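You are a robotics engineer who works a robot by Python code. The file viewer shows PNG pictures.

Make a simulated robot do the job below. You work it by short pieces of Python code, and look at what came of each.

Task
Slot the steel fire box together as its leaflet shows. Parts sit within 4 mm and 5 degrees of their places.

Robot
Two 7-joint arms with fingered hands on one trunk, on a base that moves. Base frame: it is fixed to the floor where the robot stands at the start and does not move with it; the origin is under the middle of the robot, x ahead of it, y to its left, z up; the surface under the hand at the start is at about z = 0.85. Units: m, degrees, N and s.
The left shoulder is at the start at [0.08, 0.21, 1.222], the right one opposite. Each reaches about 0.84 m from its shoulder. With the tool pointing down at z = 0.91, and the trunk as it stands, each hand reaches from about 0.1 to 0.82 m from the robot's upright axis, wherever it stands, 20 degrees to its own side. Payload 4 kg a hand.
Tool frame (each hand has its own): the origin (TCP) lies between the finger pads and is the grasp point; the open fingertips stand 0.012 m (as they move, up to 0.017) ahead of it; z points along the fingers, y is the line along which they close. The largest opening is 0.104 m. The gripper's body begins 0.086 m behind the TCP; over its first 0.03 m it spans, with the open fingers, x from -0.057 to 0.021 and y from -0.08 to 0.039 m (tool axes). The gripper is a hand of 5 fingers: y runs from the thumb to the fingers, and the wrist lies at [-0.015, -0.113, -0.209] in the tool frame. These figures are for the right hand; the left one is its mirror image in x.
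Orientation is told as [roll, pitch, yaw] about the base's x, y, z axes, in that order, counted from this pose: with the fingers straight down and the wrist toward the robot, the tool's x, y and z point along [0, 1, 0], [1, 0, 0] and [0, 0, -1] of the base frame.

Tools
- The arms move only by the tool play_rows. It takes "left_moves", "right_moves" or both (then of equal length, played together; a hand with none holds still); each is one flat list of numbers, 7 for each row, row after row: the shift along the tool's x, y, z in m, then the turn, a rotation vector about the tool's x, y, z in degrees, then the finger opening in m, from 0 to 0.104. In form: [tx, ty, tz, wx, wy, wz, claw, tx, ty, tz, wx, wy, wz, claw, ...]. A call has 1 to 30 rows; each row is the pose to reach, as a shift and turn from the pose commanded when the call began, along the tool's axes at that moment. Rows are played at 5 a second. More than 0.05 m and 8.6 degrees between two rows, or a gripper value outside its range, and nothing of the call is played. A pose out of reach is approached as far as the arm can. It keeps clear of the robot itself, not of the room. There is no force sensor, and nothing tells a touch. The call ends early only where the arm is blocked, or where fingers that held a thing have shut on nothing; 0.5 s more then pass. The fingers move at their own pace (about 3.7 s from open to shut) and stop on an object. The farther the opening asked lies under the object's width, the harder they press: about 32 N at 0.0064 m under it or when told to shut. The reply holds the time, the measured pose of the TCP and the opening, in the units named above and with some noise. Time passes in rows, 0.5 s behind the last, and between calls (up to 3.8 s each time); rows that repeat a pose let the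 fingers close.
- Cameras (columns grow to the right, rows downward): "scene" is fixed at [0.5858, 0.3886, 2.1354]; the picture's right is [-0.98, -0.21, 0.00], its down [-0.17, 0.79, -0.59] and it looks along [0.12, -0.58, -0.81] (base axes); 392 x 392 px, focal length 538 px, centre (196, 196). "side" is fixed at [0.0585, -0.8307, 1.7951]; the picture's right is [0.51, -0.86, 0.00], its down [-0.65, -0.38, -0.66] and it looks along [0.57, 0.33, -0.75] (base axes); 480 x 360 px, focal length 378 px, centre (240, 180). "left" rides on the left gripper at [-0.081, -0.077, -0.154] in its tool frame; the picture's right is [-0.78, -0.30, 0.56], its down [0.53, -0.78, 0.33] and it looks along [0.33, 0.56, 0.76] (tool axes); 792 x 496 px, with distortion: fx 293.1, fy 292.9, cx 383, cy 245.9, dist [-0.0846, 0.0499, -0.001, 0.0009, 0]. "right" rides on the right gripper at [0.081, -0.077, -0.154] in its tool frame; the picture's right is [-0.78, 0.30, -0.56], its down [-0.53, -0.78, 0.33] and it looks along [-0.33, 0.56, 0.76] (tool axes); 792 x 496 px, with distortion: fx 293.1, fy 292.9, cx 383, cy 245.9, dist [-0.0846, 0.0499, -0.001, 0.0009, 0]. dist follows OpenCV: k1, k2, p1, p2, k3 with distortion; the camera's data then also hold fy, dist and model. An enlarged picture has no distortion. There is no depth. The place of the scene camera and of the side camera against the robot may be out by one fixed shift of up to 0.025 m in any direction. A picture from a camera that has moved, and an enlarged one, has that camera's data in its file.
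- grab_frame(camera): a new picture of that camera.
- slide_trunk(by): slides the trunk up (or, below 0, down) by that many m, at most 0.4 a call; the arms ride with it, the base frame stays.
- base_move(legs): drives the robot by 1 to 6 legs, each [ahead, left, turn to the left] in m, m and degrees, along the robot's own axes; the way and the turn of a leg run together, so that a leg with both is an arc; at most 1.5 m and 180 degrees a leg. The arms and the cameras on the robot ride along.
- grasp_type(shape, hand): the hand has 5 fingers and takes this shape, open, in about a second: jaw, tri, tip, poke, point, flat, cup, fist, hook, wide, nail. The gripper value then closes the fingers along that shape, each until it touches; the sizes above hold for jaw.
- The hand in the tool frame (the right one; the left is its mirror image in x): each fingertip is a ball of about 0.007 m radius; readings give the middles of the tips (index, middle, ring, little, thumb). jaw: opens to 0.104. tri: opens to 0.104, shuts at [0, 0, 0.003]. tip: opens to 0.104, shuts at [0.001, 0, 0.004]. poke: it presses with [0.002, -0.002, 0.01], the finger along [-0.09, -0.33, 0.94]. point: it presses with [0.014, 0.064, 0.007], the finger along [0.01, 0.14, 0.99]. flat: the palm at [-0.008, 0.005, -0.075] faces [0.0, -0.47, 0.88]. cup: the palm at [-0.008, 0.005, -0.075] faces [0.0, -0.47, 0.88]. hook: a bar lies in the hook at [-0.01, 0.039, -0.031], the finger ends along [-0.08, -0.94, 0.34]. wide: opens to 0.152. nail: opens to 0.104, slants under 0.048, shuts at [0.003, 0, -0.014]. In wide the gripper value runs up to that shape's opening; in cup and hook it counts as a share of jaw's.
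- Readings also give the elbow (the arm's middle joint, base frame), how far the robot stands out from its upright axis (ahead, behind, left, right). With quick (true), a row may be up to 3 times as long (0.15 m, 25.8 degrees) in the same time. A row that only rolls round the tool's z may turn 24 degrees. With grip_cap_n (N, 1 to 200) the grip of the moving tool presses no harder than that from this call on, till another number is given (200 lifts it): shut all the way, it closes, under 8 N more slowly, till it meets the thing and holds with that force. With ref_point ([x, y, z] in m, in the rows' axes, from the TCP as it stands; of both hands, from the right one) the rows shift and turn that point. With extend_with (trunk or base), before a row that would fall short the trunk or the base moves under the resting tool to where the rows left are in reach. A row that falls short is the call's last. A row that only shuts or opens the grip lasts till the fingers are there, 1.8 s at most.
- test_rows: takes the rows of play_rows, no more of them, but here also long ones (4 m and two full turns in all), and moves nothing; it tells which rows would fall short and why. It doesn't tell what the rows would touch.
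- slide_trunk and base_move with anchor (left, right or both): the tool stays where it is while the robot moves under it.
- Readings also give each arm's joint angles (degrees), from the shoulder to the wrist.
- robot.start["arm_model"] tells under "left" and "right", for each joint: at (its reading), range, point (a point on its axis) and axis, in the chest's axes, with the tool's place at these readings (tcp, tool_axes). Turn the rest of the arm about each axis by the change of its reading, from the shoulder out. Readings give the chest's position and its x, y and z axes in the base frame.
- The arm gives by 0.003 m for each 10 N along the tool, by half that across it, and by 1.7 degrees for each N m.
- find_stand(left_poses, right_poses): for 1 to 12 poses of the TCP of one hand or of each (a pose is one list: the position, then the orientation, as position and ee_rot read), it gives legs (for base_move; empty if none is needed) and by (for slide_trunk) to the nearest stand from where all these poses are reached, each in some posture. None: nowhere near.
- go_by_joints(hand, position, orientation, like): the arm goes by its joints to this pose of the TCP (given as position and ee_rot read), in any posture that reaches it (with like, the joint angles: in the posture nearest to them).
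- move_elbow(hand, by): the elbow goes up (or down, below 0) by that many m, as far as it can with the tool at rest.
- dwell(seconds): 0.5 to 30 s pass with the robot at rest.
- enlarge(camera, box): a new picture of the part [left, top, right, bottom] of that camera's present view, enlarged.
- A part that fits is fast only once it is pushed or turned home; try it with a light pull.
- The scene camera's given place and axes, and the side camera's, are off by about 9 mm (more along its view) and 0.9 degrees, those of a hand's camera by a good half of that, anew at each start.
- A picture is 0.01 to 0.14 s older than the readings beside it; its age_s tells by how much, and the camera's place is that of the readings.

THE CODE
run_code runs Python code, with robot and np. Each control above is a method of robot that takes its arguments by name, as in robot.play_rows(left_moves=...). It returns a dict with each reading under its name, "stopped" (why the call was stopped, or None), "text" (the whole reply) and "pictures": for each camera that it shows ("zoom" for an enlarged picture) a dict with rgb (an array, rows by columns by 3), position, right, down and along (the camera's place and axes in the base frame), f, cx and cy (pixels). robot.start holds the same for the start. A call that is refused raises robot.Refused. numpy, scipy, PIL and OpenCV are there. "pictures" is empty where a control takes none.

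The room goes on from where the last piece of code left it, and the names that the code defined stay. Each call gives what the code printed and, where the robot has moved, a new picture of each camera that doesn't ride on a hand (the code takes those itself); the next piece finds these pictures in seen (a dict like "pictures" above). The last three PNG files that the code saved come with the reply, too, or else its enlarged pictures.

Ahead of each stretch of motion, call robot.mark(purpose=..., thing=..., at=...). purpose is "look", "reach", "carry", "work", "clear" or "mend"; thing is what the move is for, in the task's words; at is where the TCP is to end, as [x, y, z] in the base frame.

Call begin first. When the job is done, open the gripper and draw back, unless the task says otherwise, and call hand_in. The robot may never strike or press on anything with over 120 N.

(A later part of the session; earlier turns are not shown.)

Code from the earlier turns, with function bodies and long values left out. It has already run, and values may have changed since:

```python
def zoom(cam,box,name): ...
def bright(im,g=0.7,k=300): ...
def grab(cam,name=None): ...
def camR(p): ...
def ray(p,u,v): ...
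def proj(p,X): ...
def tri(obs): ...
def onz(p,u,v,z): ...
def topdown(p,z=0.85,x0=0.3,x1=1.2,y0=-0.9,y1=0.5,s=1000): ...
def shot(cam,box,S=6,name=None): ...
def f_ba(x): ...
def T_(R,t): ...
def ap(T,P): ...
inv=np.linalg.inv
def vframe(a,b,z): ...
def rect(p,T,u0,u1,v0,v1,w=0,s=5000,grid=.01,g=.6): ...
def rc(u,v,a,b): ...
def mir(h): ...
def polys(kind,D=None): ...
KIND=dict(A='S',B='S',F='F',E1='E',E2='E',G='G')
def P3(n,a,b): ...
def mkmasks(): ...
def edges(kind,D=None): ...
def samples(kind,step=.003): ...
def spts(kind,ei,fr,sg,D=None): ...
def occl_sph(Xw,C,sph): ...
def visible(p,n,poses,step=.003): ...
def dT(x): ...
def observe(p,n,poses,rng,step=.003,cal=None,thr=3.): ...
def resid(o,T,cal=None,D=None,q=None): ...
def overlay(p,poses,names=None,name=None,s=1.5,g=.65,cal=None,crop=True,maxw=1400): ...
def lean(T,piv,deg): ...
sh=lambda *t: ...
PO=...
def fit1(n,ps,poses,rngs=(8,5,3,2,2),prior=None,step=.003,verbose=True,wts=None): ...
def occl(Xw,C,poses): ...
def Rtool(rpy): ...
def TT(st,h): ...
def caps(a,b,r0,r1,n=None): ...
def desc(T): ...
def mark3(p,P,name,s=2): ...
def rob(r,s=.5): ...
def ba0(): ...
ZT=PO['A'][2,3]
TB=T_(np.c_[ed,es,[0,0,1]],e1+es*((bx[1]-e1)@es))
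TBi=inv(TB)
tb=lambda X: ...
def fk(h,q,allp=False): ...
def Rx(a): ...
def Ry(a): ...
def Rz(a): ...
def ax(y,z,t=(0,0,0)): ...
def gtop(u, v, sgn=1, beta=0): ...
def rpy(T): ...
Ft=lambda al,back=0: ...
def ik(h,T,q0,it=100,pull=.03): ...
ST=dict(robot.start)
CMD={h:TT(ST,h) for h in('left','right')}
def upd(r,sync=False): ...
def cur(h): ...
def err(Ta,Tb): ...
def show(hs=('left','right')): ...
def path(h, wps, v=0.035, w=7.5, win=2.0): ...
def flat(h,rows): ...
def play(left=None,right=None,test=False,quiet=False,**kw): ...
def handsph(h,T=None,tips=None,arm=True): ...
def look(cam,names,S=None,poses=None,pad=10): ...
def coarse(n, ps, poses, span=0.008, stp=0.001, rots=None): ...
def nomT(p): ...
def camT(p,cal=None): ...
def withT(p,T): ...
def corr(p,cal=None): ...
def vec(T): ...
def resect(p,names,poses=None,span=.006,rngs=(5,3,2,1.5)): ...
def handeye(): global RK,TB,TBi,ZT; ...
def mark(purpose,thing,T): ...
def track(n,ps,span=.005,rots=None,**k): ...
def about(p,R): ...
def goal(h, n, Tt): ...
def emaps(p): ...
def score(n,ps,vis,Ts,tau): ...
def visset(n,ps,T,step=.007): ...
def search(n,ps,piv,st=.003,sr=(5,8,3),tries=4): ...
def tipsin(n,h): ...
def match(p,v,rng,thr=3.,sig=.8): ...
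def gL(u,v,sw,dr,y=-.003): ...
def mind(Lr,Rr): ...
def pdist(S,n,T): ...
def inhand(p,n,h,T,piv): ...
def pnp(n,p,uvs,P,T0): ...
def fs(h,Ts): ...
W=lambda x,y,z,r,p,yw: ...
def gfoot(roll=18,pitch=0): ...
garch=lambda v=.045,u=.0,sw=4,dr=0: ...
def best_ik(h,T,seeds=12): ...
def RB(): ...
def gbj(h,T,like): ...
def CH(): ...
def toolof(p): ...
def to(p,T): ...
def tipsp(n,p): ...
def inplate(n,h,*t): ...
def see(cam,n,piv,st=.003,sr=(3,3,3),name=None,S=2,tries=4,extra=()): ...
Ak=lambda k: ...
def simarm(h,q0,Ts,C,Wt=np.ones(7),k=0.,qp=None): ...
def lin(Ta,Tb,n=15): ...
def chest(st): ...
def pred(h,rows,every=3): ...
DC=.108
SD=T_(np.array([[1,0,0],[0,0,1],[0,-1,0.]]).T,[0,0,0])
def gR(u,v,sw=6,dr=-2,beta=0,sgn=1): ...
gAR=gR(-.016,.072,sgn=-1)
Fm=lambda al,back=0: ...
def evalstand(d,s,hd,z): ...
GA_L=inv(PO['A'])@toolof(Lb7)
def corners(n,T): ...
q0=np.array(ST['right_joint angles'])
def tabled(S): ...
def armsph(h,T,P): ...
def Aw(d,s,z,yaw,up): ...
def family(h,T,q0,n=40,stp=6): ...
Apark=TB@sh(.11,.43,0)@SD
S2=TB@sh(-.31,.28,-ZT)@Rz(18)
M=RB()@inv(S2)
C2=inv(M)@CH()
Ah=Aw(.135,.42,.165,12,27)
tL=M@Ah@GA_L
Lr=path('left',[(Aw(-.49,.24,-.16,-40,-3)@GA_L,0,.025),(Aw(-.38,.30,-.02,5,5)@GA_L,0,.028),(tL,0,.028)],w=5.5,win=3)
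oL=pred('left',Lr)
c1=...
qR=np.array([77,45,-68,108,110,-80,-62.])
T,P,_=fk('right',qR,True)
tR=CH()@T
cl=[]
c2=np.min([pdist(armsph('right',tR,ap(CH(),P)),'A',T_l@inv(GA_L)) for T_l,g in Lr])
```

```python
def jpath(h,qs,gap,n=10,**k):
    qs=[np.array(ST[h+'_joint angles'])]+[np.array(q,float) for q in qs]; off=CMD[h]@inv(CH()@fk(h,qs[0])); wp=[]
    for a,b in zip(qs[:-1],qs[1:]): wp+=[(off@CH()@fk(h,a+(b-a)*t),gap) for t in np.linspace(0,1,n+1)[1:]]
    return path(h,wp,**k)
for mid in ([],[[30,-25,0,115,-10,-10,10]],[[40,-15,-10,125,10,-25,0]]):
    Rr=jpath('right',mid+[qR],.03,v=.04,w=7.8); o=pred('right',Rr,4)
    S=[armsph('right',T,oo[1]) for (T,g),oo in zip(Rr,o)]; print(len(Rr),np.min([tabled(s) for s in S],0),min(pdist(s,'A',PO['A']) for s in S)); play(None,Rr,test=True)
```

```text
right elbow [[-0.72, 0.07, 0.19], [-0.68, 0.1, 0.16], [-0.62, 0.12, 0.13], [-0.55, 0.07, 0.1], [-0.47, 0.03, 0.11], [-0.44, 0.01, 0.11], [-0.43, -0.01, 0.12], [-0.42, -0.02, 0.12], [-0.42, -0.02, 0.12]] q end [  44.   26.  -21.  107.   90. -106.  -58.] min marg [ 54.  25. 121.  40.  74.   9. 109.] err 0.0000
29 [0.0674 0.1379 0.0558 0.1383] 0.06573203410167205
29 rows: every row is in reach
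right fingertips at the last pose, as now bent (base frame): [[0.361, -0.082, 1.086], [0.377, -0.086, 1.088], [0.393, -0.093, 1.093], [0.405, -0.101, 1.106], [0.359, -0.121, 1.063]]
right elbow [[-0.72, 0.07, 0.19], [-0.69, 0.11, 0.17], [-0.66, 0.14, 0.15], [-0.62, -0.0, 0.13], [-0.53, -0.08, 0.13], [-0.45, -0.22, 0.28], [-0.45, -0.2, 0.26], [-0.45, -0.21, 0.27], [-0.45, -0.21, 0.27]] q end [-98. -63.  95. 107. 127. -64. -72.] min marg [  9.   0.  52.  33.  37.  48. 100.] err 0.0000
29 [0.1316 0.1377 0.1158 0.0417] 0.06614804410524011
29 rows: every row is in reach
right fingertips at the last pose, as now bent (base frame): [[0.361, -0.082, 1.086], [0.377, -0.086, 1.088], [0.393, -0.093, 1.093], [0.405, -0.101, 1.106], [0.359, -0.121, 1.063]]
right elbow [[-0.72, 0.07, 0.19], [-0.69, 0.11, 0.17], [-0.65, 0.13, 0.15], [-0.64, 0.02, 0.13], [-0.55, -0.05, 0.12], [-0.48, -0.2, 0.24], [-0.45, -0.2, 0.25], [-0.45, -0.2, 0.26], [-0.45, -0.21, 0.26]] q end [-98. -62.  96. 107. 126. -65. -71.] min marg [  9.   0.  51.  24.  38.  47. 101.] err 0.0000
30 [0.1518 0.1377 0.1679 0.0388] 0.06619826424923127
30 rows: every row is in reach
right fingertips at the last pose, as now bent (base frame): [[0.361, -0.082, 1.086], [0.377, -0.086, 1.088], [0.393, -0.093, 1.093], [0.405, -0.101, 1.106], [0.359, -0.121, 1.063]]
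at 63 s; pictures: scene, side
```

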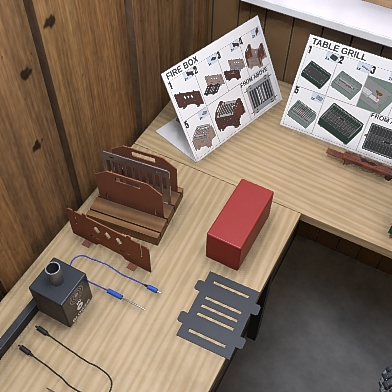

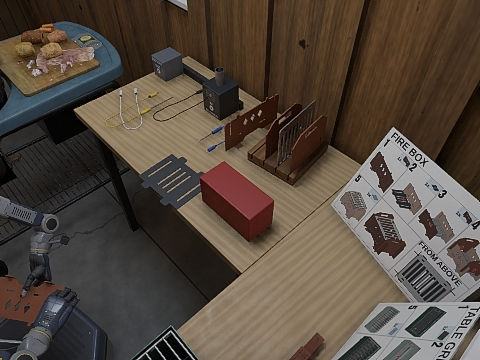

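```python
qm=q0+(qR-q0)*.58; tm=CH()@fk('right',qm)
mark('mend','side plate: right hand comes up to take it by its top edge',tR)
gbj('right',tm,qm)
assert np.abs(np.array(ST['right_joint angles'])-qm).max()<25
gbj('right',tR,qR)
Lb8=see('left','A',[.0,.05,0],sr=(3,3,2),name='a.png')
print(robot.test_rows(left_moves=flat('left',Lr))['text'].split('\n')[0])
```

```text
t 67.0 stopped None chest [-0.015, 0.0728, 1.2529] [-0.0168, 0.0738, -5.0]
right tb [ 0.0195 -0.0059  0.1577] rot [26.9, -47.6, -38.4] gap 0.0301 err [ 0.7 -0.3 -0.3  0.   0.2  0.2] q [-40.3, 27.8, 86.4, 97.5, 48.4, -38.9, -56.5] elb [-0.44  0.17  0.14]
Traceback (most recent call last):
  File "code65", line 5, in <module>
    assert np.abs(np.array(ST['right_joint angles'])-qm).max()<25
           ^^^^^^^^^^^^^^^^^^^^^^^^^^^^^^^^^^^^^^^^^^^^^^^^^^^^^^
AssertionError
at 67 s; pictures: scene, side
```

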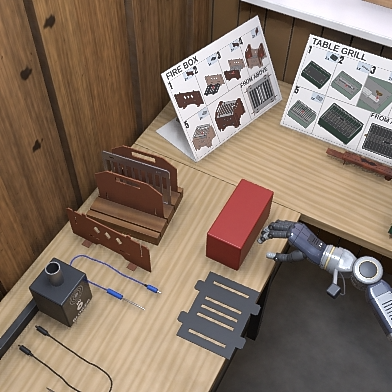

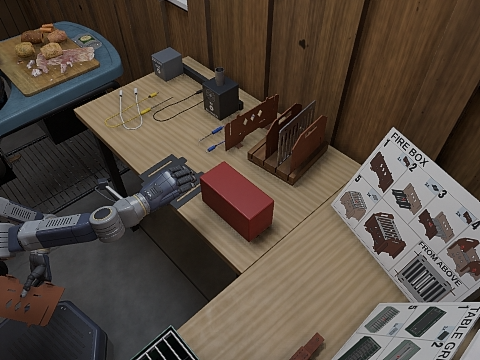

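```python
q1=np.array(ST['right_joint angles']); print(qm)
for k in np.linspace(0,1,9):
    Tk,Pk,_=fk('right',q1+(qR-q1)*k,True); S=armsph('right',CH()@Tk,ap(CH(),Pk)); print(np.round(tb((CH()@Tk)[:3,3])[0],2),np.round(tb(ap(CH(),Pk[3]))[0],2),np.round(tabled(S),2),round(pdist(S,'A',PO['A']),2))
Rr=path('right',[(tR,.03)]); o=pred('right',Rr)
for q,m,P in family('right',inv(CH())@tR,qR,stp=15): print(np.round(q),round(m),np.round(tb(ap(CH(),P[3]))[0],2))
Lb8=see('left','A',[.0,.05,0],sr=(3,3,2),name='a.png')
```

```text
[ 49.658   8.67  -28.268  96.156  32.132 -17.672  -9.29 ]
[ 0.02 -0.01  0.16] [-0.44  0.17  0.13] [0.13 0.26 0.06 0.19] 0.27
[0.04 0.02 0.26] [-0.41  0.15  0.14] [0.23 0.29 0.13 0.2 ] 0.27
[0.03 0.05 0.35] [-0.38  0.12  0.14] [0.3  0.32 0.22 0.22] 0.27
[0.01 0.09 0.41] [-0.36  0.08  0.14] [0.31 0.31 0.29 0.23] 0.28
[-0.02  0.13  0.43] [-0.35  0.03  0.15] [0.31 0.27 0.32 0.22] 0.3
[-0.06  0.17  0.41] [-0.36 -0.02  0.15] [0.32 0.23 0.33 0.18] 0.32
[-0.1   0.19  0.36] [-0.37 -0.07  0.16] [0.34 0.19 0.32 0.13] 0.35
[-0.15  0.19  0.29] [-0.4  -0.11  0.17] [0.3  0.17 0.31 0.09] 0.38
[-0.22  0.17  0.22] [-0.45 -0.15  0.18] [0.29 0.16 0.31 0.06] 0.42
right elbow [[-0.44, 0.17, 0.13], [-0.46, 0.13, 0.12], [-0.44, 0.12, 0.12], [-0.41, 0.11, 0.12], [-0.41, 0.07, 0.12], [-0.41, 0.03, 0.12], [-0.41, 0.03, 0.12]] q end [  24.   25.    4.  108.   84. -115.  -57.] min marg [ 67.  84.  61.  39.  80.   0. 106.] err 0.0000
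[  81.   88. -103.  108.  159.  -48.  -95.] 5 [-0.43 -0.24  0.4 ]
[ 82.  82. -98. 108. 149. -51. -87.] 15 [-0.44 -0.24  0.36]
[ 83.  75. -93. 108. 140. -55. -80.] 24 [-0.44 -0.23  0.32]
[ 83.  68. -88. 108. 132. -60. -74.] 24 [-0.45 -0.22  0.29]
[ 82.  60. -82. 108. 124. -66. -69.] 25 [-0.45 -0.2   0.25]
[ 80.  52. -75. 108. 116. -73. -65.] 27 [-0.45 -0.18  0.21]
[ 77.  45. -68. 108. 110. -80. -62.] 30 [-0.45 -0.15  0.18]
[ 72.  39. -59. 108. 105. -87. -59.] 28 [-0.44 -0.12  0.16]
[ 66.  34. -49. 108. 100. -93. -58.] 22 [-0.44 -0.09  0.14]
[ 59.  30. -39. 108.  96. -98. -57.] 17 [-0.43 -0.06  0.13]
[  50.   27.  -28.  108.   93. -103.  -57.] 12 [-0.43 -0.03  0.13]
[  42.   25.  -18.  108.   90. -107.  -57.] 8 [-0.42 -0.01  0.12]
[  33.   25.   -7.  108.   87. -111.  -57.] 4 [-0.41  0.01  0.12]
A scores [0.14] A [('left', 349, 0.09)]
A vs guess [ 1.85 -3.25  1.4   0.87 -0.51 -2.11] | pos [-0.4461  0.2672 -0.2033] yaw -57.80 uz 6.36 wz -80.23 vz -7.39
tips in A [[12.8, 51.6, 5.8], [-4.6, 47.4, 6.1], [-20.9, 44.5, 6.3], [-35.5, 32.8, 13.2], [5.1, 46.7, -7.2]]
  tcp in A [ 5.54 45.42  1.06] x [-0.988 -0.022  0.152] z [-0.055  0.974 -0.219]
at 67 s; pictures: a.png
```

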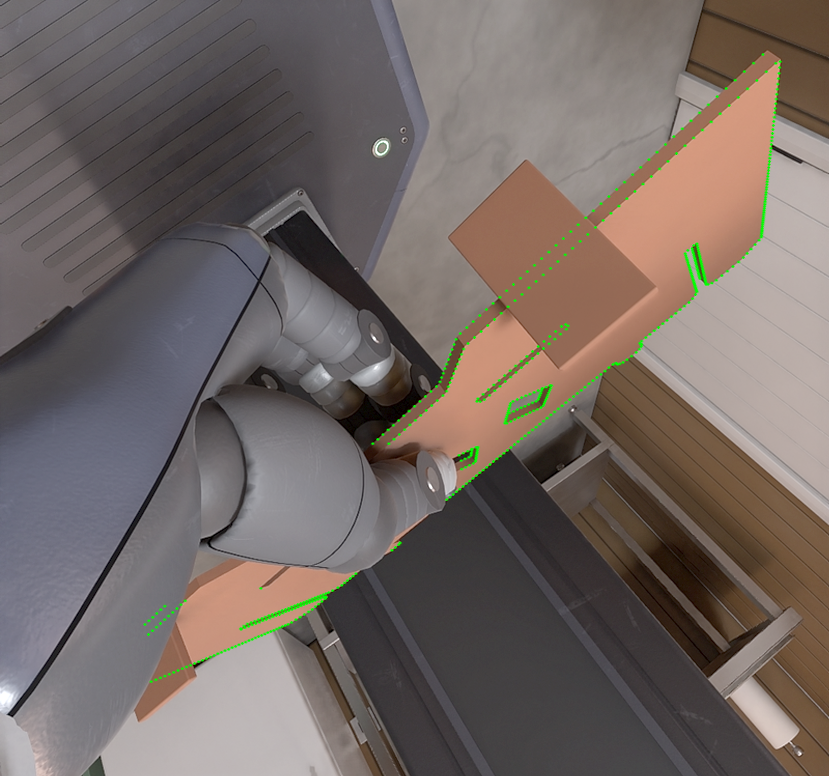

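```python
try: gbj('right',tR,qR)
except robot.Refused as e:
    print(e); play(None,Rr); r=robot.move_elbow(hand='right',by=.06); upd(r); show(['right'])
SR=handsph('right'); c2=np.min([pdist(SR,'A',T_l@inv(GA_L)) for T_l,g in Lr]); print(c2)
t_=robot.test_rows(left_moves=flat('left',Lr))['text'].split('\n')[0]; print(t_)
if c2>.035 and 'every row' in t_:
    mark('mend','side plate that fell on the base: carry it up',tL)
    play(Lr); PO['A']=cur('left')@inv(GA_L); Lb9=see('left','A',[.0,.05,0],sr=(4,4,3),name='a.png')
```

```text
t 72.5 stopped None chest [-0.0155, 0.0717, 1.2543] [-0.0168, 0.0738, -5.0]
right tb [-0.2173  0.172   0.2279] rot [-7.7, -33.6, 79.0] gap 0.0301 err [ 0.6 -1.   1.   0.  -0.2 -0.2] q [81.7, 55.2, -78.4, 109.3, 118.7, -70.1, -66.0] elb [-0.45 -0.19  0.23]
0.0632463327169536
every row is in reach
t 78.0 stopped None chest [-0.015, 0.0736, 1.254] [-0.0168, 0.0738, -5.0]
left tb [-0.1626  0.3387  0.1571] rot [-165.8, 49.7, -89.6] gap 0.0001 err [ 0.9  0.6  0.9  0.  -0.  -0.2] q [2.3, 25.2, 3.9, 59.1, 89.6, -101.8, 75.3] elb [-0.48  0.49  0.12]
A scores [0.36 0.36 0.36 0.37] A [('left', 291, 0.33)]
A vs guess [ 2.28 -0.6   7.15  1.87 -3.74 -0.96] | pos [-0.1696  0.379   0.1444] yaw 3.17 uz 3.86 wz -64.38 vz 25.28
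tips in A [[13.3, 44.3, 5.9], [-3.3, 41.2, 6.9], [-20.1, 38.0, 6.8], [-35.1, 27.7, 13.1], [5.3, 40.8, -5.5]]
  tcp in A [ 6.67 39.88  3.08] x [-0.995 -0.013  0.096] z [-0.036  0.97  -0.24 ]
at 78 s; pictures: scene, side, a.png
```

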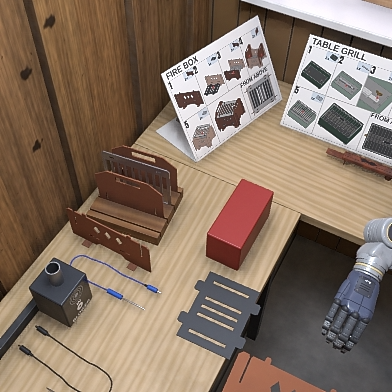

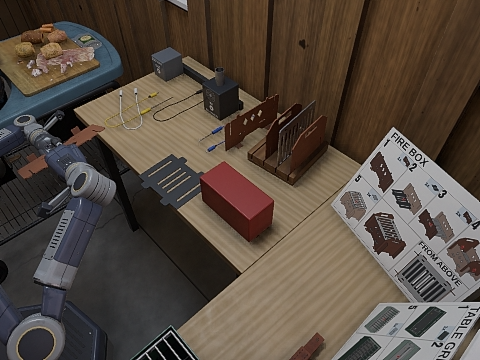

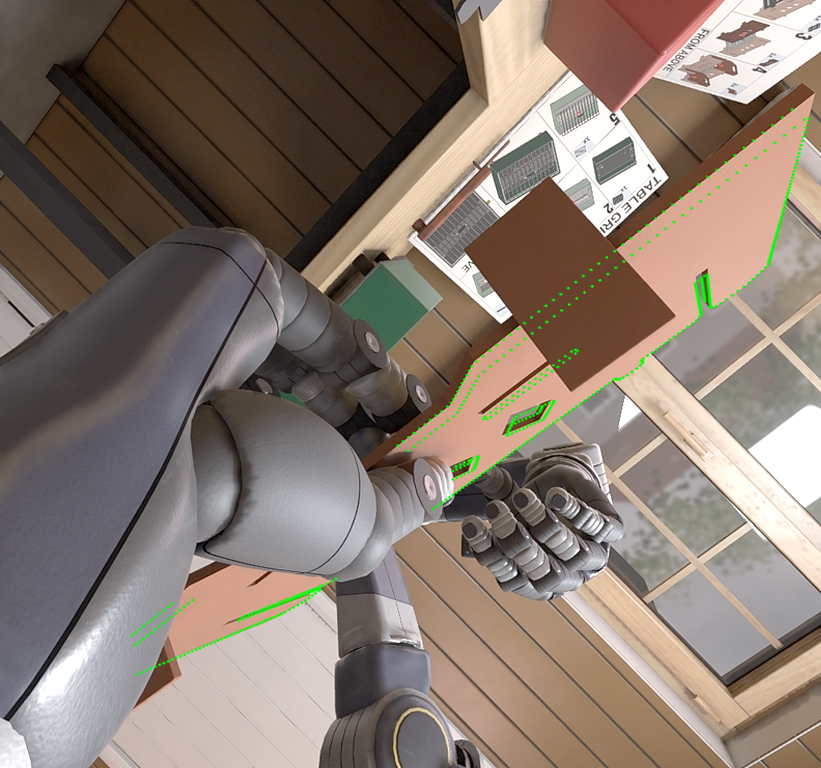

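```python
_occl2=occl
def occl(Xw,C,poses):
    o=_occl2(Xw,C,poses)
    for n,T in poses.items():
        if KIND[n]!='S': continue
        Ti=inv(T); X=ap(Ti,Xw); d=ap(Ti,C)[0]-X
        for v0 in(0,.002):
            s=(v0-X[:,1])/np.where(abs(d[:,1])<1e-9,1e-9,d[:,1]); Q=X+d*s[:,None]
            o|=(s>-.02)&(s<1)&(abs(abs(Q[:,0])-.075)<.0135)&(abs(Q[:,2])<.0215)
    return o
PO['A']=cur('left')@inv(GA_L); search('A',[Lb9],[0,.05,0],st=.0015,sr=(2,2,2),tries=6); tipsp('A',Lb9)
X=inv(PO['A'])@toolof(Lb9); assert X[1,3]>.038
GA_L=X
def drive(S):
    D=inv(RB())@S; th=np.arctan2(D[1,0],D[0,0]); d=D[:2,3]; c,s_=np.cos(-th/2),np.sin(-th/2); k=1 if abs(th)<1e-3 else (th/2)/np.sin(th/2)
    r=robot.base_move(legs=[[float(k*(c*d[0]-s_*d[1])),float(k*(s_*d[0]+c*d[1])),float(np.degrees(th))]]); upd(r,True); show()
mark('mend','side plate: carry it back over the table',Ah@GA_L); drive(S2)
PO['A']=cur('left')@inv(GA_L); Lc=see('left','A',[.0,.05,0],st=.0015,sr=(2,2,2),name='a.png'); Rc=see('right','A',[.0,.05,0],sr=(2,2,2),name='b.png')
```

```text
A scores [0.17] A [('left', 334, 0.1)]
A vs guess [ 4.29  4.65  3.18  0.86 -4.3  -2.16] | pos [-0.1676  0.3842  0.1404] yaw 2.00 uz 4.35 wz -63.32 vz 26.27
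tips in A [[12.4, 50.4, 5.3], [-4.3, 47.6, 6.3], [-21.1, 44.8, 6.1], [-36.3, 34.7, 12.3], [4.3, 47.2, -6.1]]
  tcp in A [ 5.67 46.13  2.42] x [-0.995  0.007  0.098] z [-0.015  0.975 -0.222]
t 81.0 stopped None chest [0.3039, 0.025, 1.2544] [0.3022, 0.0271, 2.7]
left tb [0.1411 0.4362 0.1575] rot [-165.6, 49.4, -81.8] gap 0.0008 err [0. 0. 0. 0. 0. 0.] q [2.2, 25.2, 4.0, 58.8, 89.8, -101.8, 74.9] elb [-0.19  0.54  0.12]
right tb [0.1094 0.2655 0.2269] rot [-7.4, -33.7, 86.6] gap 0.0301 err [0. 0. 0. 0. 0. 0.] q [81.7, 55.1, -78.4, 109.3, 118.7, -70.1, -65.9] elb [-0.08 -0.12  0.23]
A scores [0.11] A [('left', 249, 0.1)]
A vs guess [-1.62  2.64  1.25 -0.32 -2.91  5.88] | pos [0.1282 0.4799 0.14  ] yaw 15.67 uz 7.25 wz -61.68 vz 27.21
tips in A [[13.3, 50.8, 5.6], [-6.9, 47.2, 6.7], [-22.9, 44.8, 5.6], [-36.9, 32.2, 8.9], [5.2, 47.5, -6.6]]
  tcp in A [ 4.9  46.64  2.84] x [-0.998 -0.064  0.007] z [-0.064  0.973 -0.221]
A scores [0.14] A [('right', 249, 0.16)]
A vs guess [13.8  -3.89  0.94  0.1  -2.65 -5.02] | pos [0.142  0.476  0.1409] yaw 10.72 uz 9.85 wz -60.49 vz 27.51
tips in A [[-57.6, 207.6, -4.9], [-40.3, 207.6, -3.9], [-23.8, 211.8, -4.4], [-8.0, 221.2, -11.8], [-54.5, 229.7, 34.3]]
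  tcp in A [-53.25 221.53  12.03] x [-0.997 -0.014 -0.08 ] z [-0.026 -0.877  0.479]
at 81 s; pictures: scene, side, a.png, b.png
```

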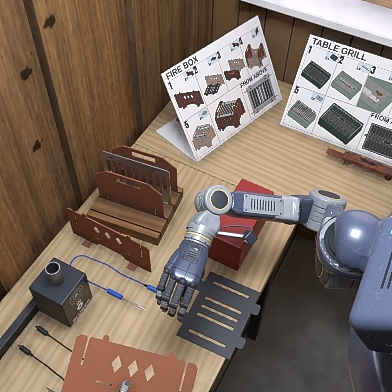

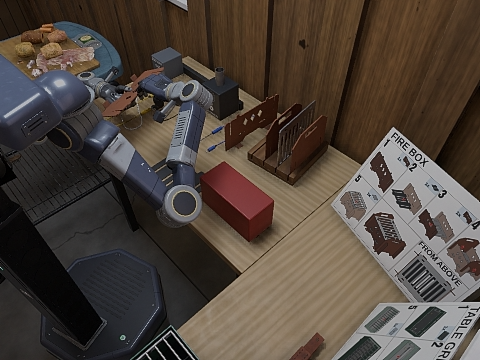

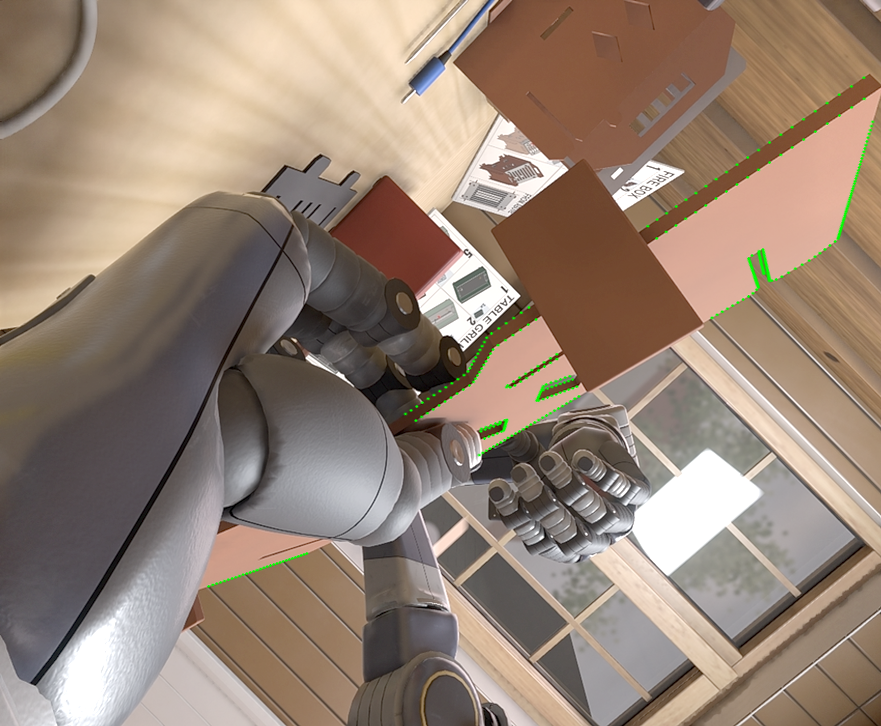

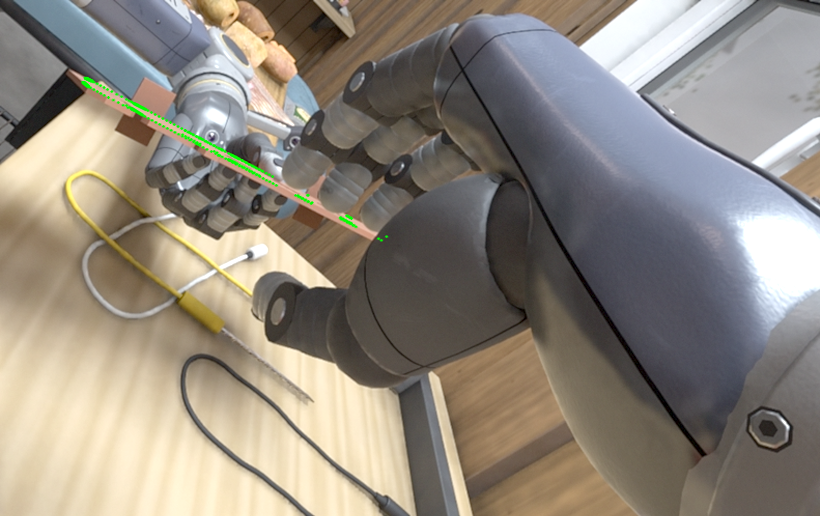

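```python
PO['A']=toolof(Lc)@inv(GA_L); print(desc(TBi@PO['A']))
gAR=gR(-.016,.071,sw=8,dr=-2,sgn=-1)
g=to(Rc,PO['A']@gAR); pre=to(Rc,PO['A']@sh(0,.075,0)@gAR)
Rr=path('right',[(pre,.034,.025),(g,.028,.018)],w=6)
def check(h,rows,parts=()):
    o=pred(h,rows,4); S=[armsph(h,T,oo[1]) for (T,g_),oo in zip(rows,o)]; c=np.min([tabled(s) for s in S],0)
    oth=handsph('left' if h=='right' else 'right'); d=min((np.linalg.norm(s[:,None,:3]-oth[None,:,:3],axis=2)-s[:,None,3]-oth[None,:,3]).min() for s in S)
    idx=np.unique(np.linspace(0,len(rows)-1,min(len(rows),30)).round().astype(int)); t_=robot.test_rows(**{h+'_moves':flat(h,[rows[i] for i in idx])})['text'].split('\n')[0]
    print(len(rows),'rows; table/side/box/grill',np.round(c,3),'other arm %.3f'%d,{n:round(min(pdist(s,n,PO[n]) for s in S),3) for n in parts},t_); return c,t_
c,t_=check('right',Rr)
if c.min()>.01 and 'every' in t_:
    mark('mend','side plate: take it by its top edge',g); play(None,Rr)
    Ld=see('left','A',[.0,.05,0],st=.0015,sr=(2,3,2),name='a.png'); Rd=see('right','A',[.0,.05,0],sr=(2,3,2),name='b.png')
```

```text
pos [0.1309 0.4805 0.1406] yaw 9.67 uz 4.46 wz -63.09 vz 26.48
right elbow [[-0.08, -0.12, 0.22], [-0.07, -0.06, 0.17], [-0.05, -0.01, 0.15], [-0.05, 0.0, 0.15]] q end [  52.   33.  -73.   79.  134.  -71. -106.] min marg [26. 70. 69. 40. 29. 38. 66.] err 0.0000
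12 rows; table/side/box/grill [0.092 0.198 0.02  0.161] other arm 0.006 {} every row is in reach
t 83.7 stopped None chest [0.3056, 0.0247, 1.2532] [0.3021, 0.0271, 2.7]
right tb [0.1205 0.4111 0.1742] rot [-26.4, -62.3, 111.3] gap 0.028 err [-0.3  0.7 -1.5 -0.3 -0.3 -0.2] q [53.0, 32.8, -73.2, 80.1, 133.4, -70.3, -105.9] elb [-0.05 -0.    0.15]
A scores [0.1] A [('left', 298, 0.1)]
A vs guess [-1.14  0.36 -0.87  0.06 -1.67  2.39] | pos [0.1297 0.4809 0.1397] yaw 12.08 uz 6.11 wz -62.55 vz 26.65
tips in A [[12.8, 51.3, 4.6], [-6.2, 47.6, 6.7], [-21.7, 45.9, 6.1], [-36.8, 34.1, 10.3], [5.0, 47.6, -7.4]]
  tcp in A [ 5.36 46.54  2.27] x [-0.998 -0.017  0.053] z [-0.029  0.974 -0.223]
A scores [0.22 0.22] A [('right', 293, 0.15)]
A vs guess [-0.79 -0.27 -4.08  0.11  0.04  0.07] | pos [0.1289 0.4806 0.1356] yaw 12.14 uz 6.09 wz -62.66 vz 26.54
tips in A [[-25.9, 72.2, -25.9], [-8.7, 72.9, -27.2], [8.1, 76.4, -28.1], [21.4, 88.8, -32.2], [-15.5, 71.9, 16.6]]
  tcp in A [-17.75  75.44  -4.98] x [-0.995 -0.028  0.098] z [ 0.025 -0.999 -0.029]
at 84 s; pictures: scene, side, a.png, b.png
```

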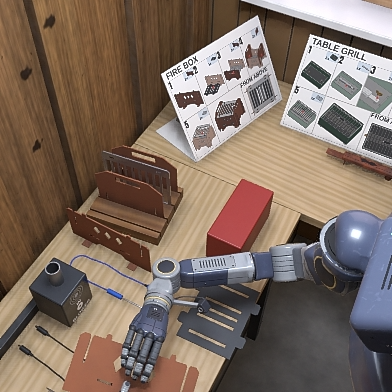

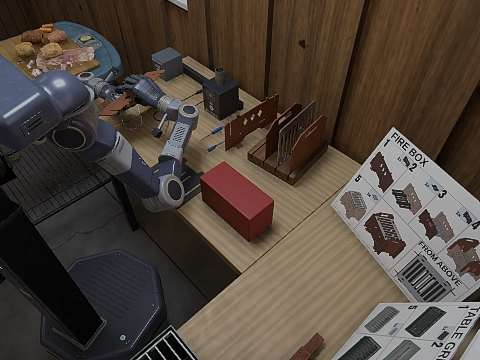

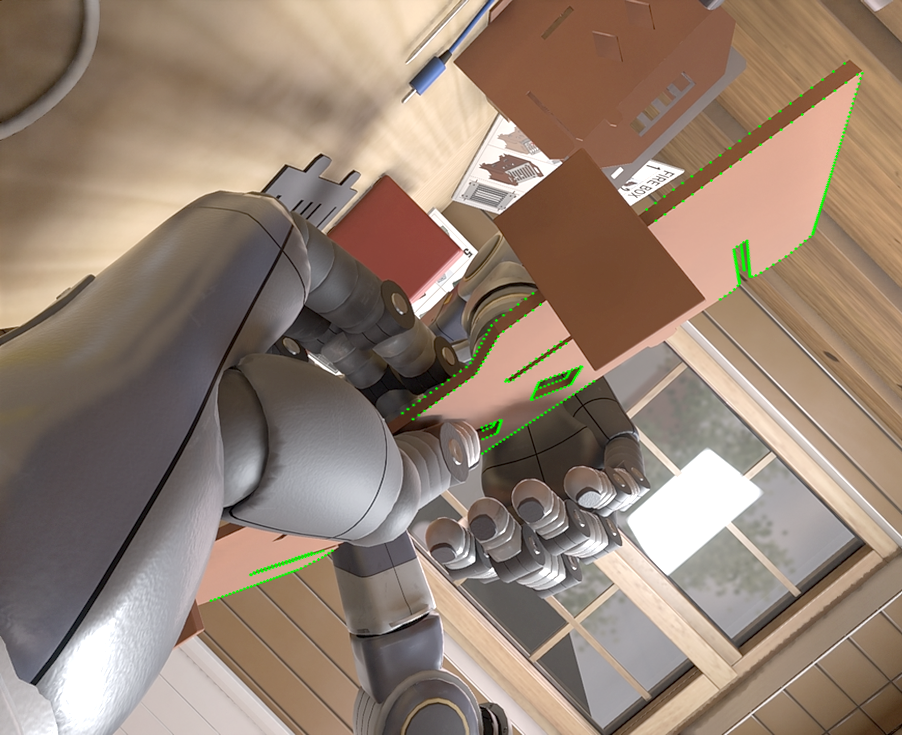

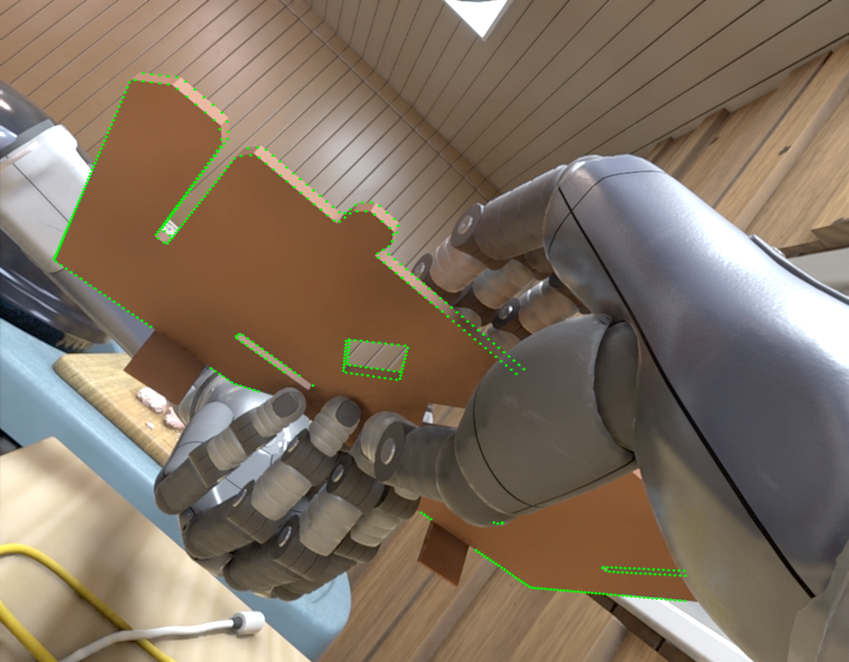

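```python
g=inplate('A','right',.008,-.003,.004)
rows=[(lin(CMD['right'],g,2)[0],.02),(g,.01)]+[(g,0.)]*4
play(None,rows,grip_cap_n=28); print(ST['right_fingertips'],ST['left_fingertips'])
Rd=see('right','A',[.0,.05,0],sr=(2,3,2),name='b.png')
```

```text
t 86.7 stopped None chest [0.3057, 0.0247, 1.2532] [0.3021, 0.0271, 2.7]
right tb [0.1293 0.4127 0.1712] rot [-26.6, -62.3, 111.5] gap 0.0017 err [ 0.5 -0.3 -0.5 -0.2 -0.3 -0.1] q [50.5, 33.7, -71.7, 77.4, 134.3, -70.8, -107.1] elb [-0.04  0.    0.15]
[[0.008, 0.007, 0.0025], [-0.011, 0.0042, 0.0031], [-0.0276, 0.0017, -0.001], [-0.042, 0.004, -0.0119], [0.0023, -0.0059, 0.0011]] [[-0.0026, 0.0052, 0.0032], [0.0118, 0.004, 0.0004], [0.0271, 0.0027, 0.0002], [0.0427, 0.003, -0.0127], [0.0012, -0.0083, 0.0016]]
A scores [0.44 0.44 0.46 0.46] A [('right', 248, 0.38)]
A vs guess [ 6.23 -2.45 -4.48 -3.92  0.01 -7.84] | pos [0.1352 0.4781 0.1312] yaw 4.69 uz 5.51 wz -58.96 vz 30.44
tips in A [[-14.6, 72.7, -5.2], [4.5, 70.5, -5.8], [21.6, 73.2, -5.7], [36.3, 83.3, -9.3], [-6.8, 72.2, 6.6]]
  tcp in A [-5.39 73.82  0.54] x [-0.983  0.067  0.17 ] z [-0.086 -0.991 -0.107]
at 87 s; pictures: scene, side, b.png
```

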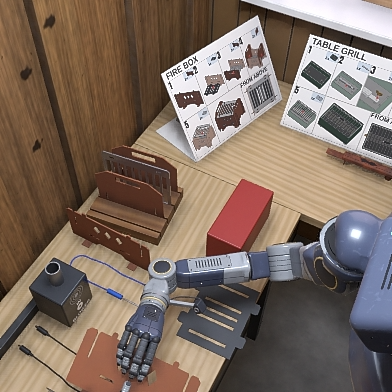

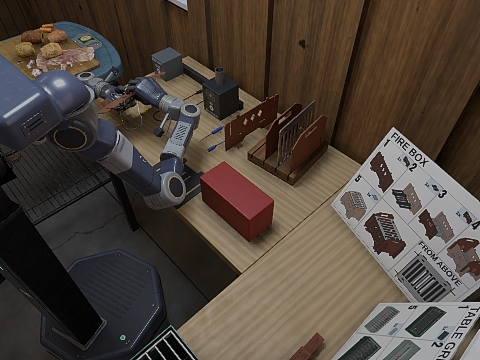

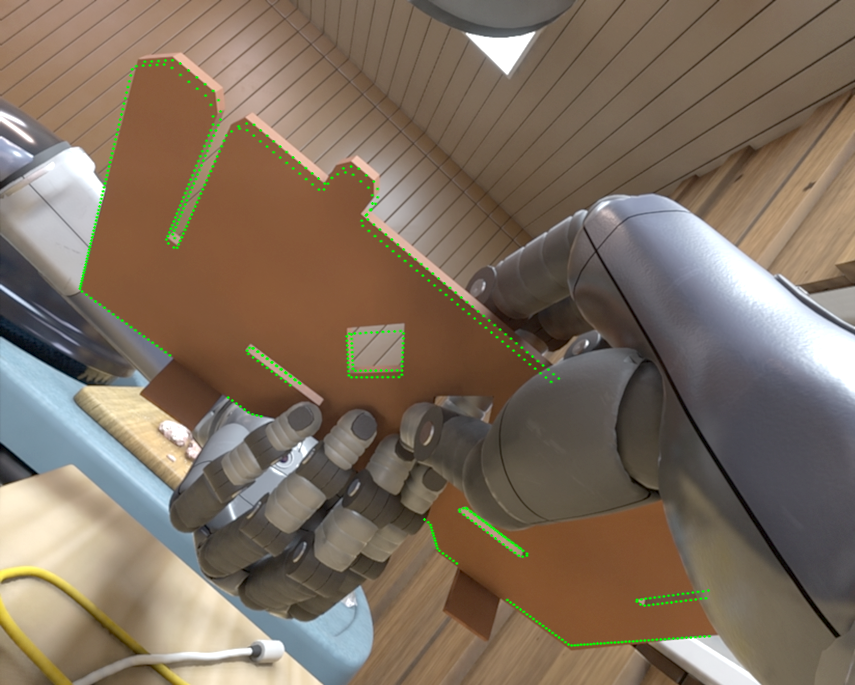

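```python
search('A',[Rd],[0,.06,0],sr=(4,4,3),tries=6); tipsp('A',Rd)
mark('mend','side plate: left hand lets go',CMD['left'])
play([(CMD['left'],.024)]*4); print(ST['right_fingertips'])
Re=see('right','A',[-.008,.07,0],sr=(5,7,4),name='b.png',tries=6)
```

```text
A scores [0.2] A [('right', 363, 0.15)]
A vs guess [-0.14 -1.21 -0.6  -1.49  0.17 -0.84] | pos [0.135  0.4769 0.1306] yaw 3.99 uz 5.22 wz -57.55 vz 31.92
tips in A [[-13.8, 72.2, -4.2], [5.3, 69.9, -5.1], [22.4, 72.4, -5.1], [37.1, 82.5, -8.5], [-5.9, 71.3, 7.5]]
  tcp in A [-4.52 73.12  1.45] x [-0.981  0.07   0.182] z [-0.095 -0.987 -0.132]
t 89.4 stopped None chest [0.3056, 0.0247, 1.2532] [0.3021, 0.0271, 2.7]
left tb [0.1399 0.4369 0.1569] rot [-165.7, 49.2, -82.0] gap 0.0258 err [-1.2  0.7 -0.6 -0.2 -0.  -0.1] q [2.2, 24.8, 4.1, 59.2, 89.9, -101.9, 75.0] elb [-0.2   0.54  0.12]
[[0.0047, 0.0067, 0.0031], [-0.0101, 0.0016, 0.0018], [-0.0281, 0.0003, 0.0003], [-0.042, 0.004, -0.0119], [0.0, -0.007, 0.0018]]
A scores [0.18] A [('right', 358, 0.19)]
A vs guess [ -9.24  -6.33 -13.19 -11.27   5.88   4.75] | pos [0.1258 0.4706 0.1174] yaw 9.06 uz -1.92 wz -47.38 vz 42.56
tips in A [[-12.5, 73.1, -5.3], [3.1, 74.4, -3.4], [20.8, 77.4, -5.7], [33.0, 91.5, -8.4], [-4.6, 70.8, 6.8]]
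  tcp in A [-6.39 74.6   0.86] x [-0.97  -0.105  0.219] z [ 0.034 -0.951 -0.309]
at 89 s; pictures: scene, side, b.png
```

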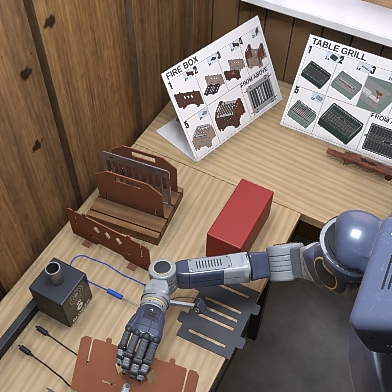

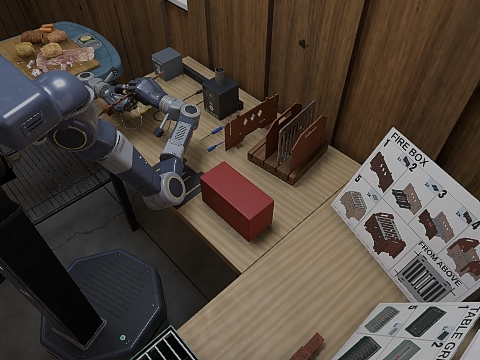

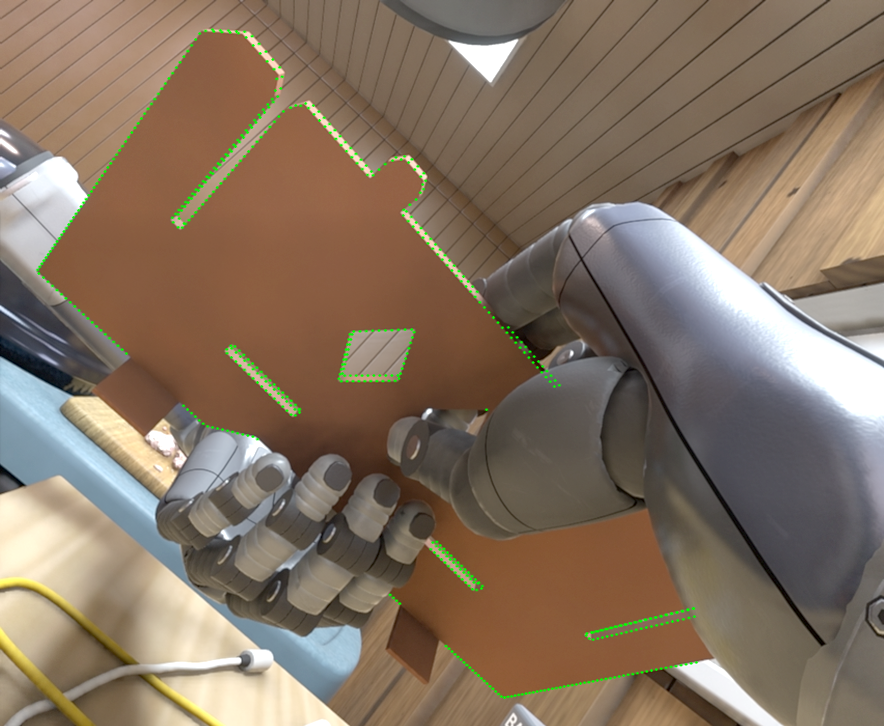

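```python
S_R=.138; S_L=S_R+.15; Apark=TB@sh(DC,.383,0)@SD
GA_R=inv(PO['A'])@toolof(Re)
GA_up=gR(-.006,.072,sw=12,dr=-7,sgn=-1,beta=-3)
out=inplate('A','right',0,.058,.004)
gT=to(Re,sh(0,0,.022)@Apark@GA_up); midT=to(Re,TB@sh(0,-.025,.10)@TBi@Apark@about([0,.07,0],Rx(18))@GA_up)
Rr=path('right',[(out,0,.014),(midT,0,.014,6),(gT,0,.014)],w=5)
tbm=lambda d,s,z:TB@sh(d,s,z)@TBi
L1w=tbm(-.005,.018,-.012)@CMD['left']
Lw=TB@sh(-.08,.50,.13)@Rz(-50)@ax([0,0,-1],[1,0,0])@Rx(12)
Lr=path('left',[(L1w,.026,.006,4),(tbm(-.06,.05,-.015)@CMD['left'],.03,.025),(Lw,.03,.025)],w=6)
print(rpy(Lw),rpy(CMD['left']),np.round(err(Lw,CMD['left'])))
check('right',Rr); check('left',Lr)
n=max(len(Lr),len(Rr)); print(np.round([pdist(handsph('left',Lr[min(i,len(Lr)-1)][0],arm=False),'A',Rr[min(i,len(Rr)-1)][0]@inv(GA_R)) for i in range(n)],3))
print(np.round([tb(ap(T,[.015,-.113,-.209]))[0] for T,g in Lr[::2]],2).tolist())
```

```text
[-179.9475   77.9993  -65.3719] [-165.6   49.4  -81.8] [-196.  120.  -28.   26.   14.   29.]
right elbow [[-0.04, 0.0, 0.15], [-0.04, -0.02, 0.16], [-0.04, -0.06, 0.18], [-0.01, -0.09, 0.23], [0.04, -0.07, 0.27], [0.07, -0.04, 0.28], [0.07, -0.04, 0.28]] q end [ 46.  67. -94. 102.  86. -51. -36.] min marg [41. 57. 53. 38. 29. 41. 65.] err 0.0000
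21 rows; table/side/box/grill [0.088 0.213 0.02  0.216] other arm -0.012 {} every row is in reach
left elbow [[-0.19, 0.54, 0.12], [-0.19, 0.55, 0.12], [-0.26, 0.52, 0.1], [-0.35, 0.45, 0.11], [-0.39, 0.41, 0.13]] q end [  24.  -22.   20.  120.   74. -112.   90.] min marg [ 83.  44. 127.  27.  74.   3.  81.] err 0.0000
16 rows; table/side/box/grill [0.045 0.626 0.409 0.614] other arm 0.003 {} every row is in reach
[0.005 0.003 0.002 0.01  0.025 0.039 0.044 0.053 0.063 0.07  0.076 0.084 0.096 0.106 0.115 0.117 0.114 0.11  0.105 0.1   0.098]
[[0.08, 0.66, 0.11], [0.08, 0.67, 0.1], [0.07, 0.68, 0.1], [0.04, 0.7, 0.1], [-0.02, 0.71, 0.11], [-0.1, 0.7, 0.14], [-0.17, 0.69, 0.17], [-0.23, 0.67, 0.19]]
at 89 s; pictures: scene, side
```

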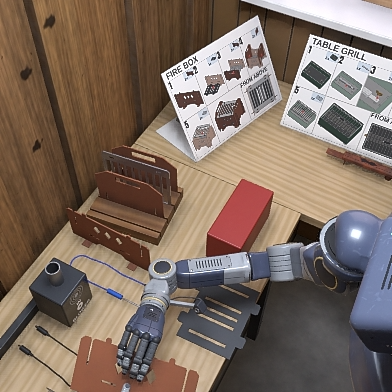

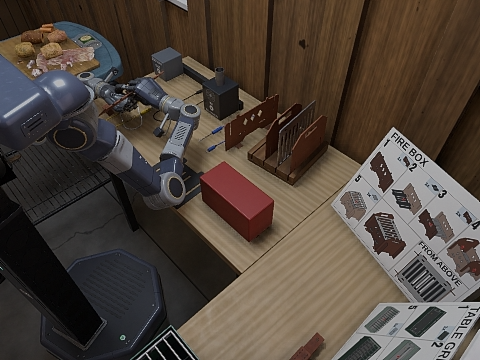

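```python
Lw=TB@sh(-.05,.47,.11)@Rz(-38)@ax([0,0,-1],[1,0,0])@Rx(5)
Lr=path('left',[(L1w,.026,.006,4),(tbm(-.06,.035,-.015)@CMD['left']@Ry(-8),.03,.025),(Lw,.03,.025)],w=6)
c,t_=check('left',Lr); n=max(len(Lr),len(Rr)); cl=np.round([pdist(handsph('left',Lr[min(i,len(Lr)-1)][0],arm=False),'A',Rr[min(i,len(Rr)-1)][0]@inv(GA_R)) for i in range(n)],3); print(cl)
ws=np.array([tb(ap(T,[.015,-.113,-.209]))[0] for T,g in Lr]); print(ws.max(0))
assert c.min()>.03 and 'every' in t_ and ws[:,1].max()<.70 and cl[4:].min()>.015
mark('mend','side plate: stand it on the table again',gT)
if play(Lr,Rr):
    PO['A']=cur('right')@inv(GA_up); Rf=see('right','A',[-.006,.072,0],sr=(6,5,5),name='b.png',tries=6)
```

```text
left elbow [[-0.19, 0.54, 0.12], [-0.2, 0.55, 0.12], [-0.29, 0.5, 0.1], [-0.39, 0.45, 0.12], [-0.46, 0.4, 0.17], [-0.46, 0.4, 0.17]] q end [ 15. -36.  10. 129.  63. -83.  98.] min marg [ 92.  30. 136.  18.  74.  11.  74.] err 0.0000
17 rows; table/side/box/grill [0.044 0.618 0.409 0.596] other arm 0.003 {} every row is in reach
[0.005 0.003 0.002 0.011 0.025 0.034 0.033 0.039 0.044 0.048 0.052 0.056 0.06  0.064 0.068 0.072 0.072 0.069 0.065 0.061 0.06 ]
[0.0829 0.6858 0.2044]
t 94.1 stopped None chest [0.3038, 0.0236, 1.2549] [0.3021, 0.0271, 2.7]
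left tb [-0.0507  0.4697  0.1091] rot [179.7, 85.0, -53.7] gap 0.0303 err [-0.7 -0.3 -0.9 -0.   0.   0. ] q [16.0, -36.7, 10.8, 128.5, 64.0, -83.0, 97.0] elb [-0.46  0.4   0.17]
right tb [0.0993 0.3869 0.1002] rot [-4.8, -6.7, 87.2] gap 0.0 err [-0.9  0.6 -0.6  0.2 -0.1  0. ] q [46.3, 67.1, -95.0, 102.7, 85.9, -50.3, -35.6] elb [ 0.07 -0.04  0.28]
A scores [0.18] A [('right', 476, 0.13)]
A vs guess [-17.98 -18.81  -6.94 -10.9    8.17  -8.8 ] | pos [0.088  0.3683 0.0182] yaw -9.37 uz -7.02 wz 10.88 vz 77.00
tips in A [[-7.5, 78.8, -5.1], [12.2, 84.3, -5.2], [24.7, 90.8, -6.8], [35.6, 106.6, -13.1], [0.9, 82.9, -1.7]]
  tcp in A [ 0.88 82.74 -1.89] x [-0.911 -0.26   0.322] z [ 0.154 -0.935 -0.32 ]
at 94 s; pictures: scene, side, b.png
```

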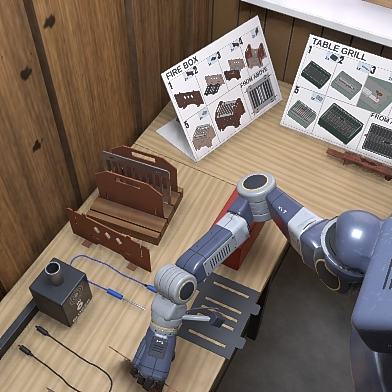

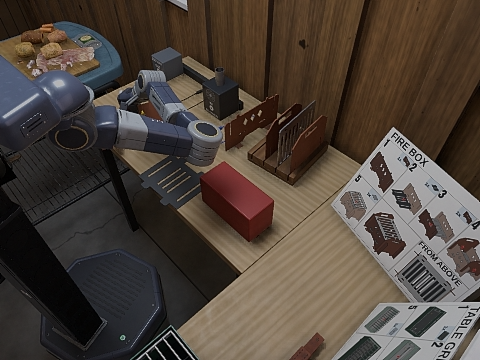

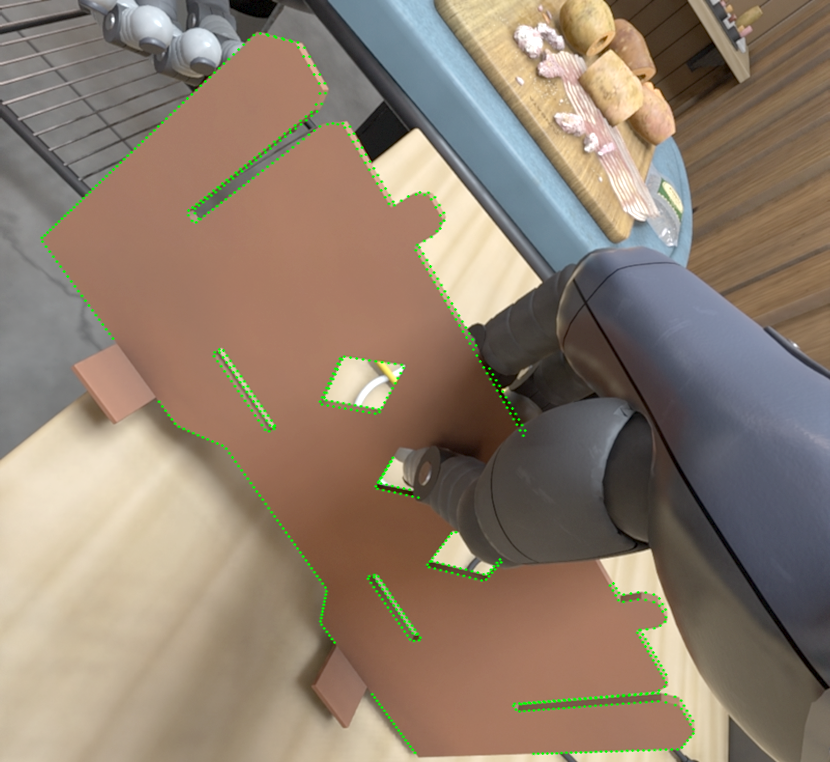

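```python
g1=goal('right','A',sh(0,0,.009)@Apark); g2=goal('right','A',Apark)
Rr=path('right',[(g1,0,.008),(g2,0,.005)],w=4); c,t_=check('right',Rr)
mark('mend','side plate: stand it on the table again',g2)
if play(None,Rr):
    PO['A']=Apark.copy(); Rg=see('right','A',[0,.082,0],sr=(4,4,3),name='b.png',tries=6)
```

```text
right elbow [[0.07, -0.04, 0.29], [0.04, -0.06, 0.25], [0.03, -0.06, 0.25]] q end [ 53.  59. -97. 100.  92. -47. -64.] min marg [ 54.  57.  50.  45.  72.  65. 108.] err 0.0000
8 rows; table/side/box/grill [0.072 0.259 0.082 0.279] other arm 0.126 {} every row is in reach
t 96.2 stopped None chest [0.3037, 0.0237, 1.2549] [0.3021, 0.0271, 2.7]
right tb [0.1068 0.3861 0.084 ] rot [-15.3, -14.0, 97.7] gap 0.0 err [-0.1 -0.6 -1.3 -0.   0.2 -0.1] q [53.7, 58.2, -96.7, 101.1, 91.3, -46.6, -62.9] elb [ 0.03 -0.06  0.25]
A scores [0.19] A [('right', 477, 0.2)]
A vs guess [ 0.57  0.1  -0.08 -1.1  -0.25  0.48] | pos [ 0.1086  0.3831 -0.0001] yaw 0.48 uz 0.24 wz 1.10 vz 88.87
tips in A [[-6.4, 79.8, -6.0], [12.1, 82.7, -5.4], [25.7, 88.9, -7.9], [35.4, 105.4, -11.7], [1.1, 83.3, -2.1]]
  tcp in A [ 0.46 81.59 -1.18] x [-0.916 -0.258  0.308] z [ 0.149 -0.931 -0.334]
at 96 s; pictures: scene, side, b.png
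```

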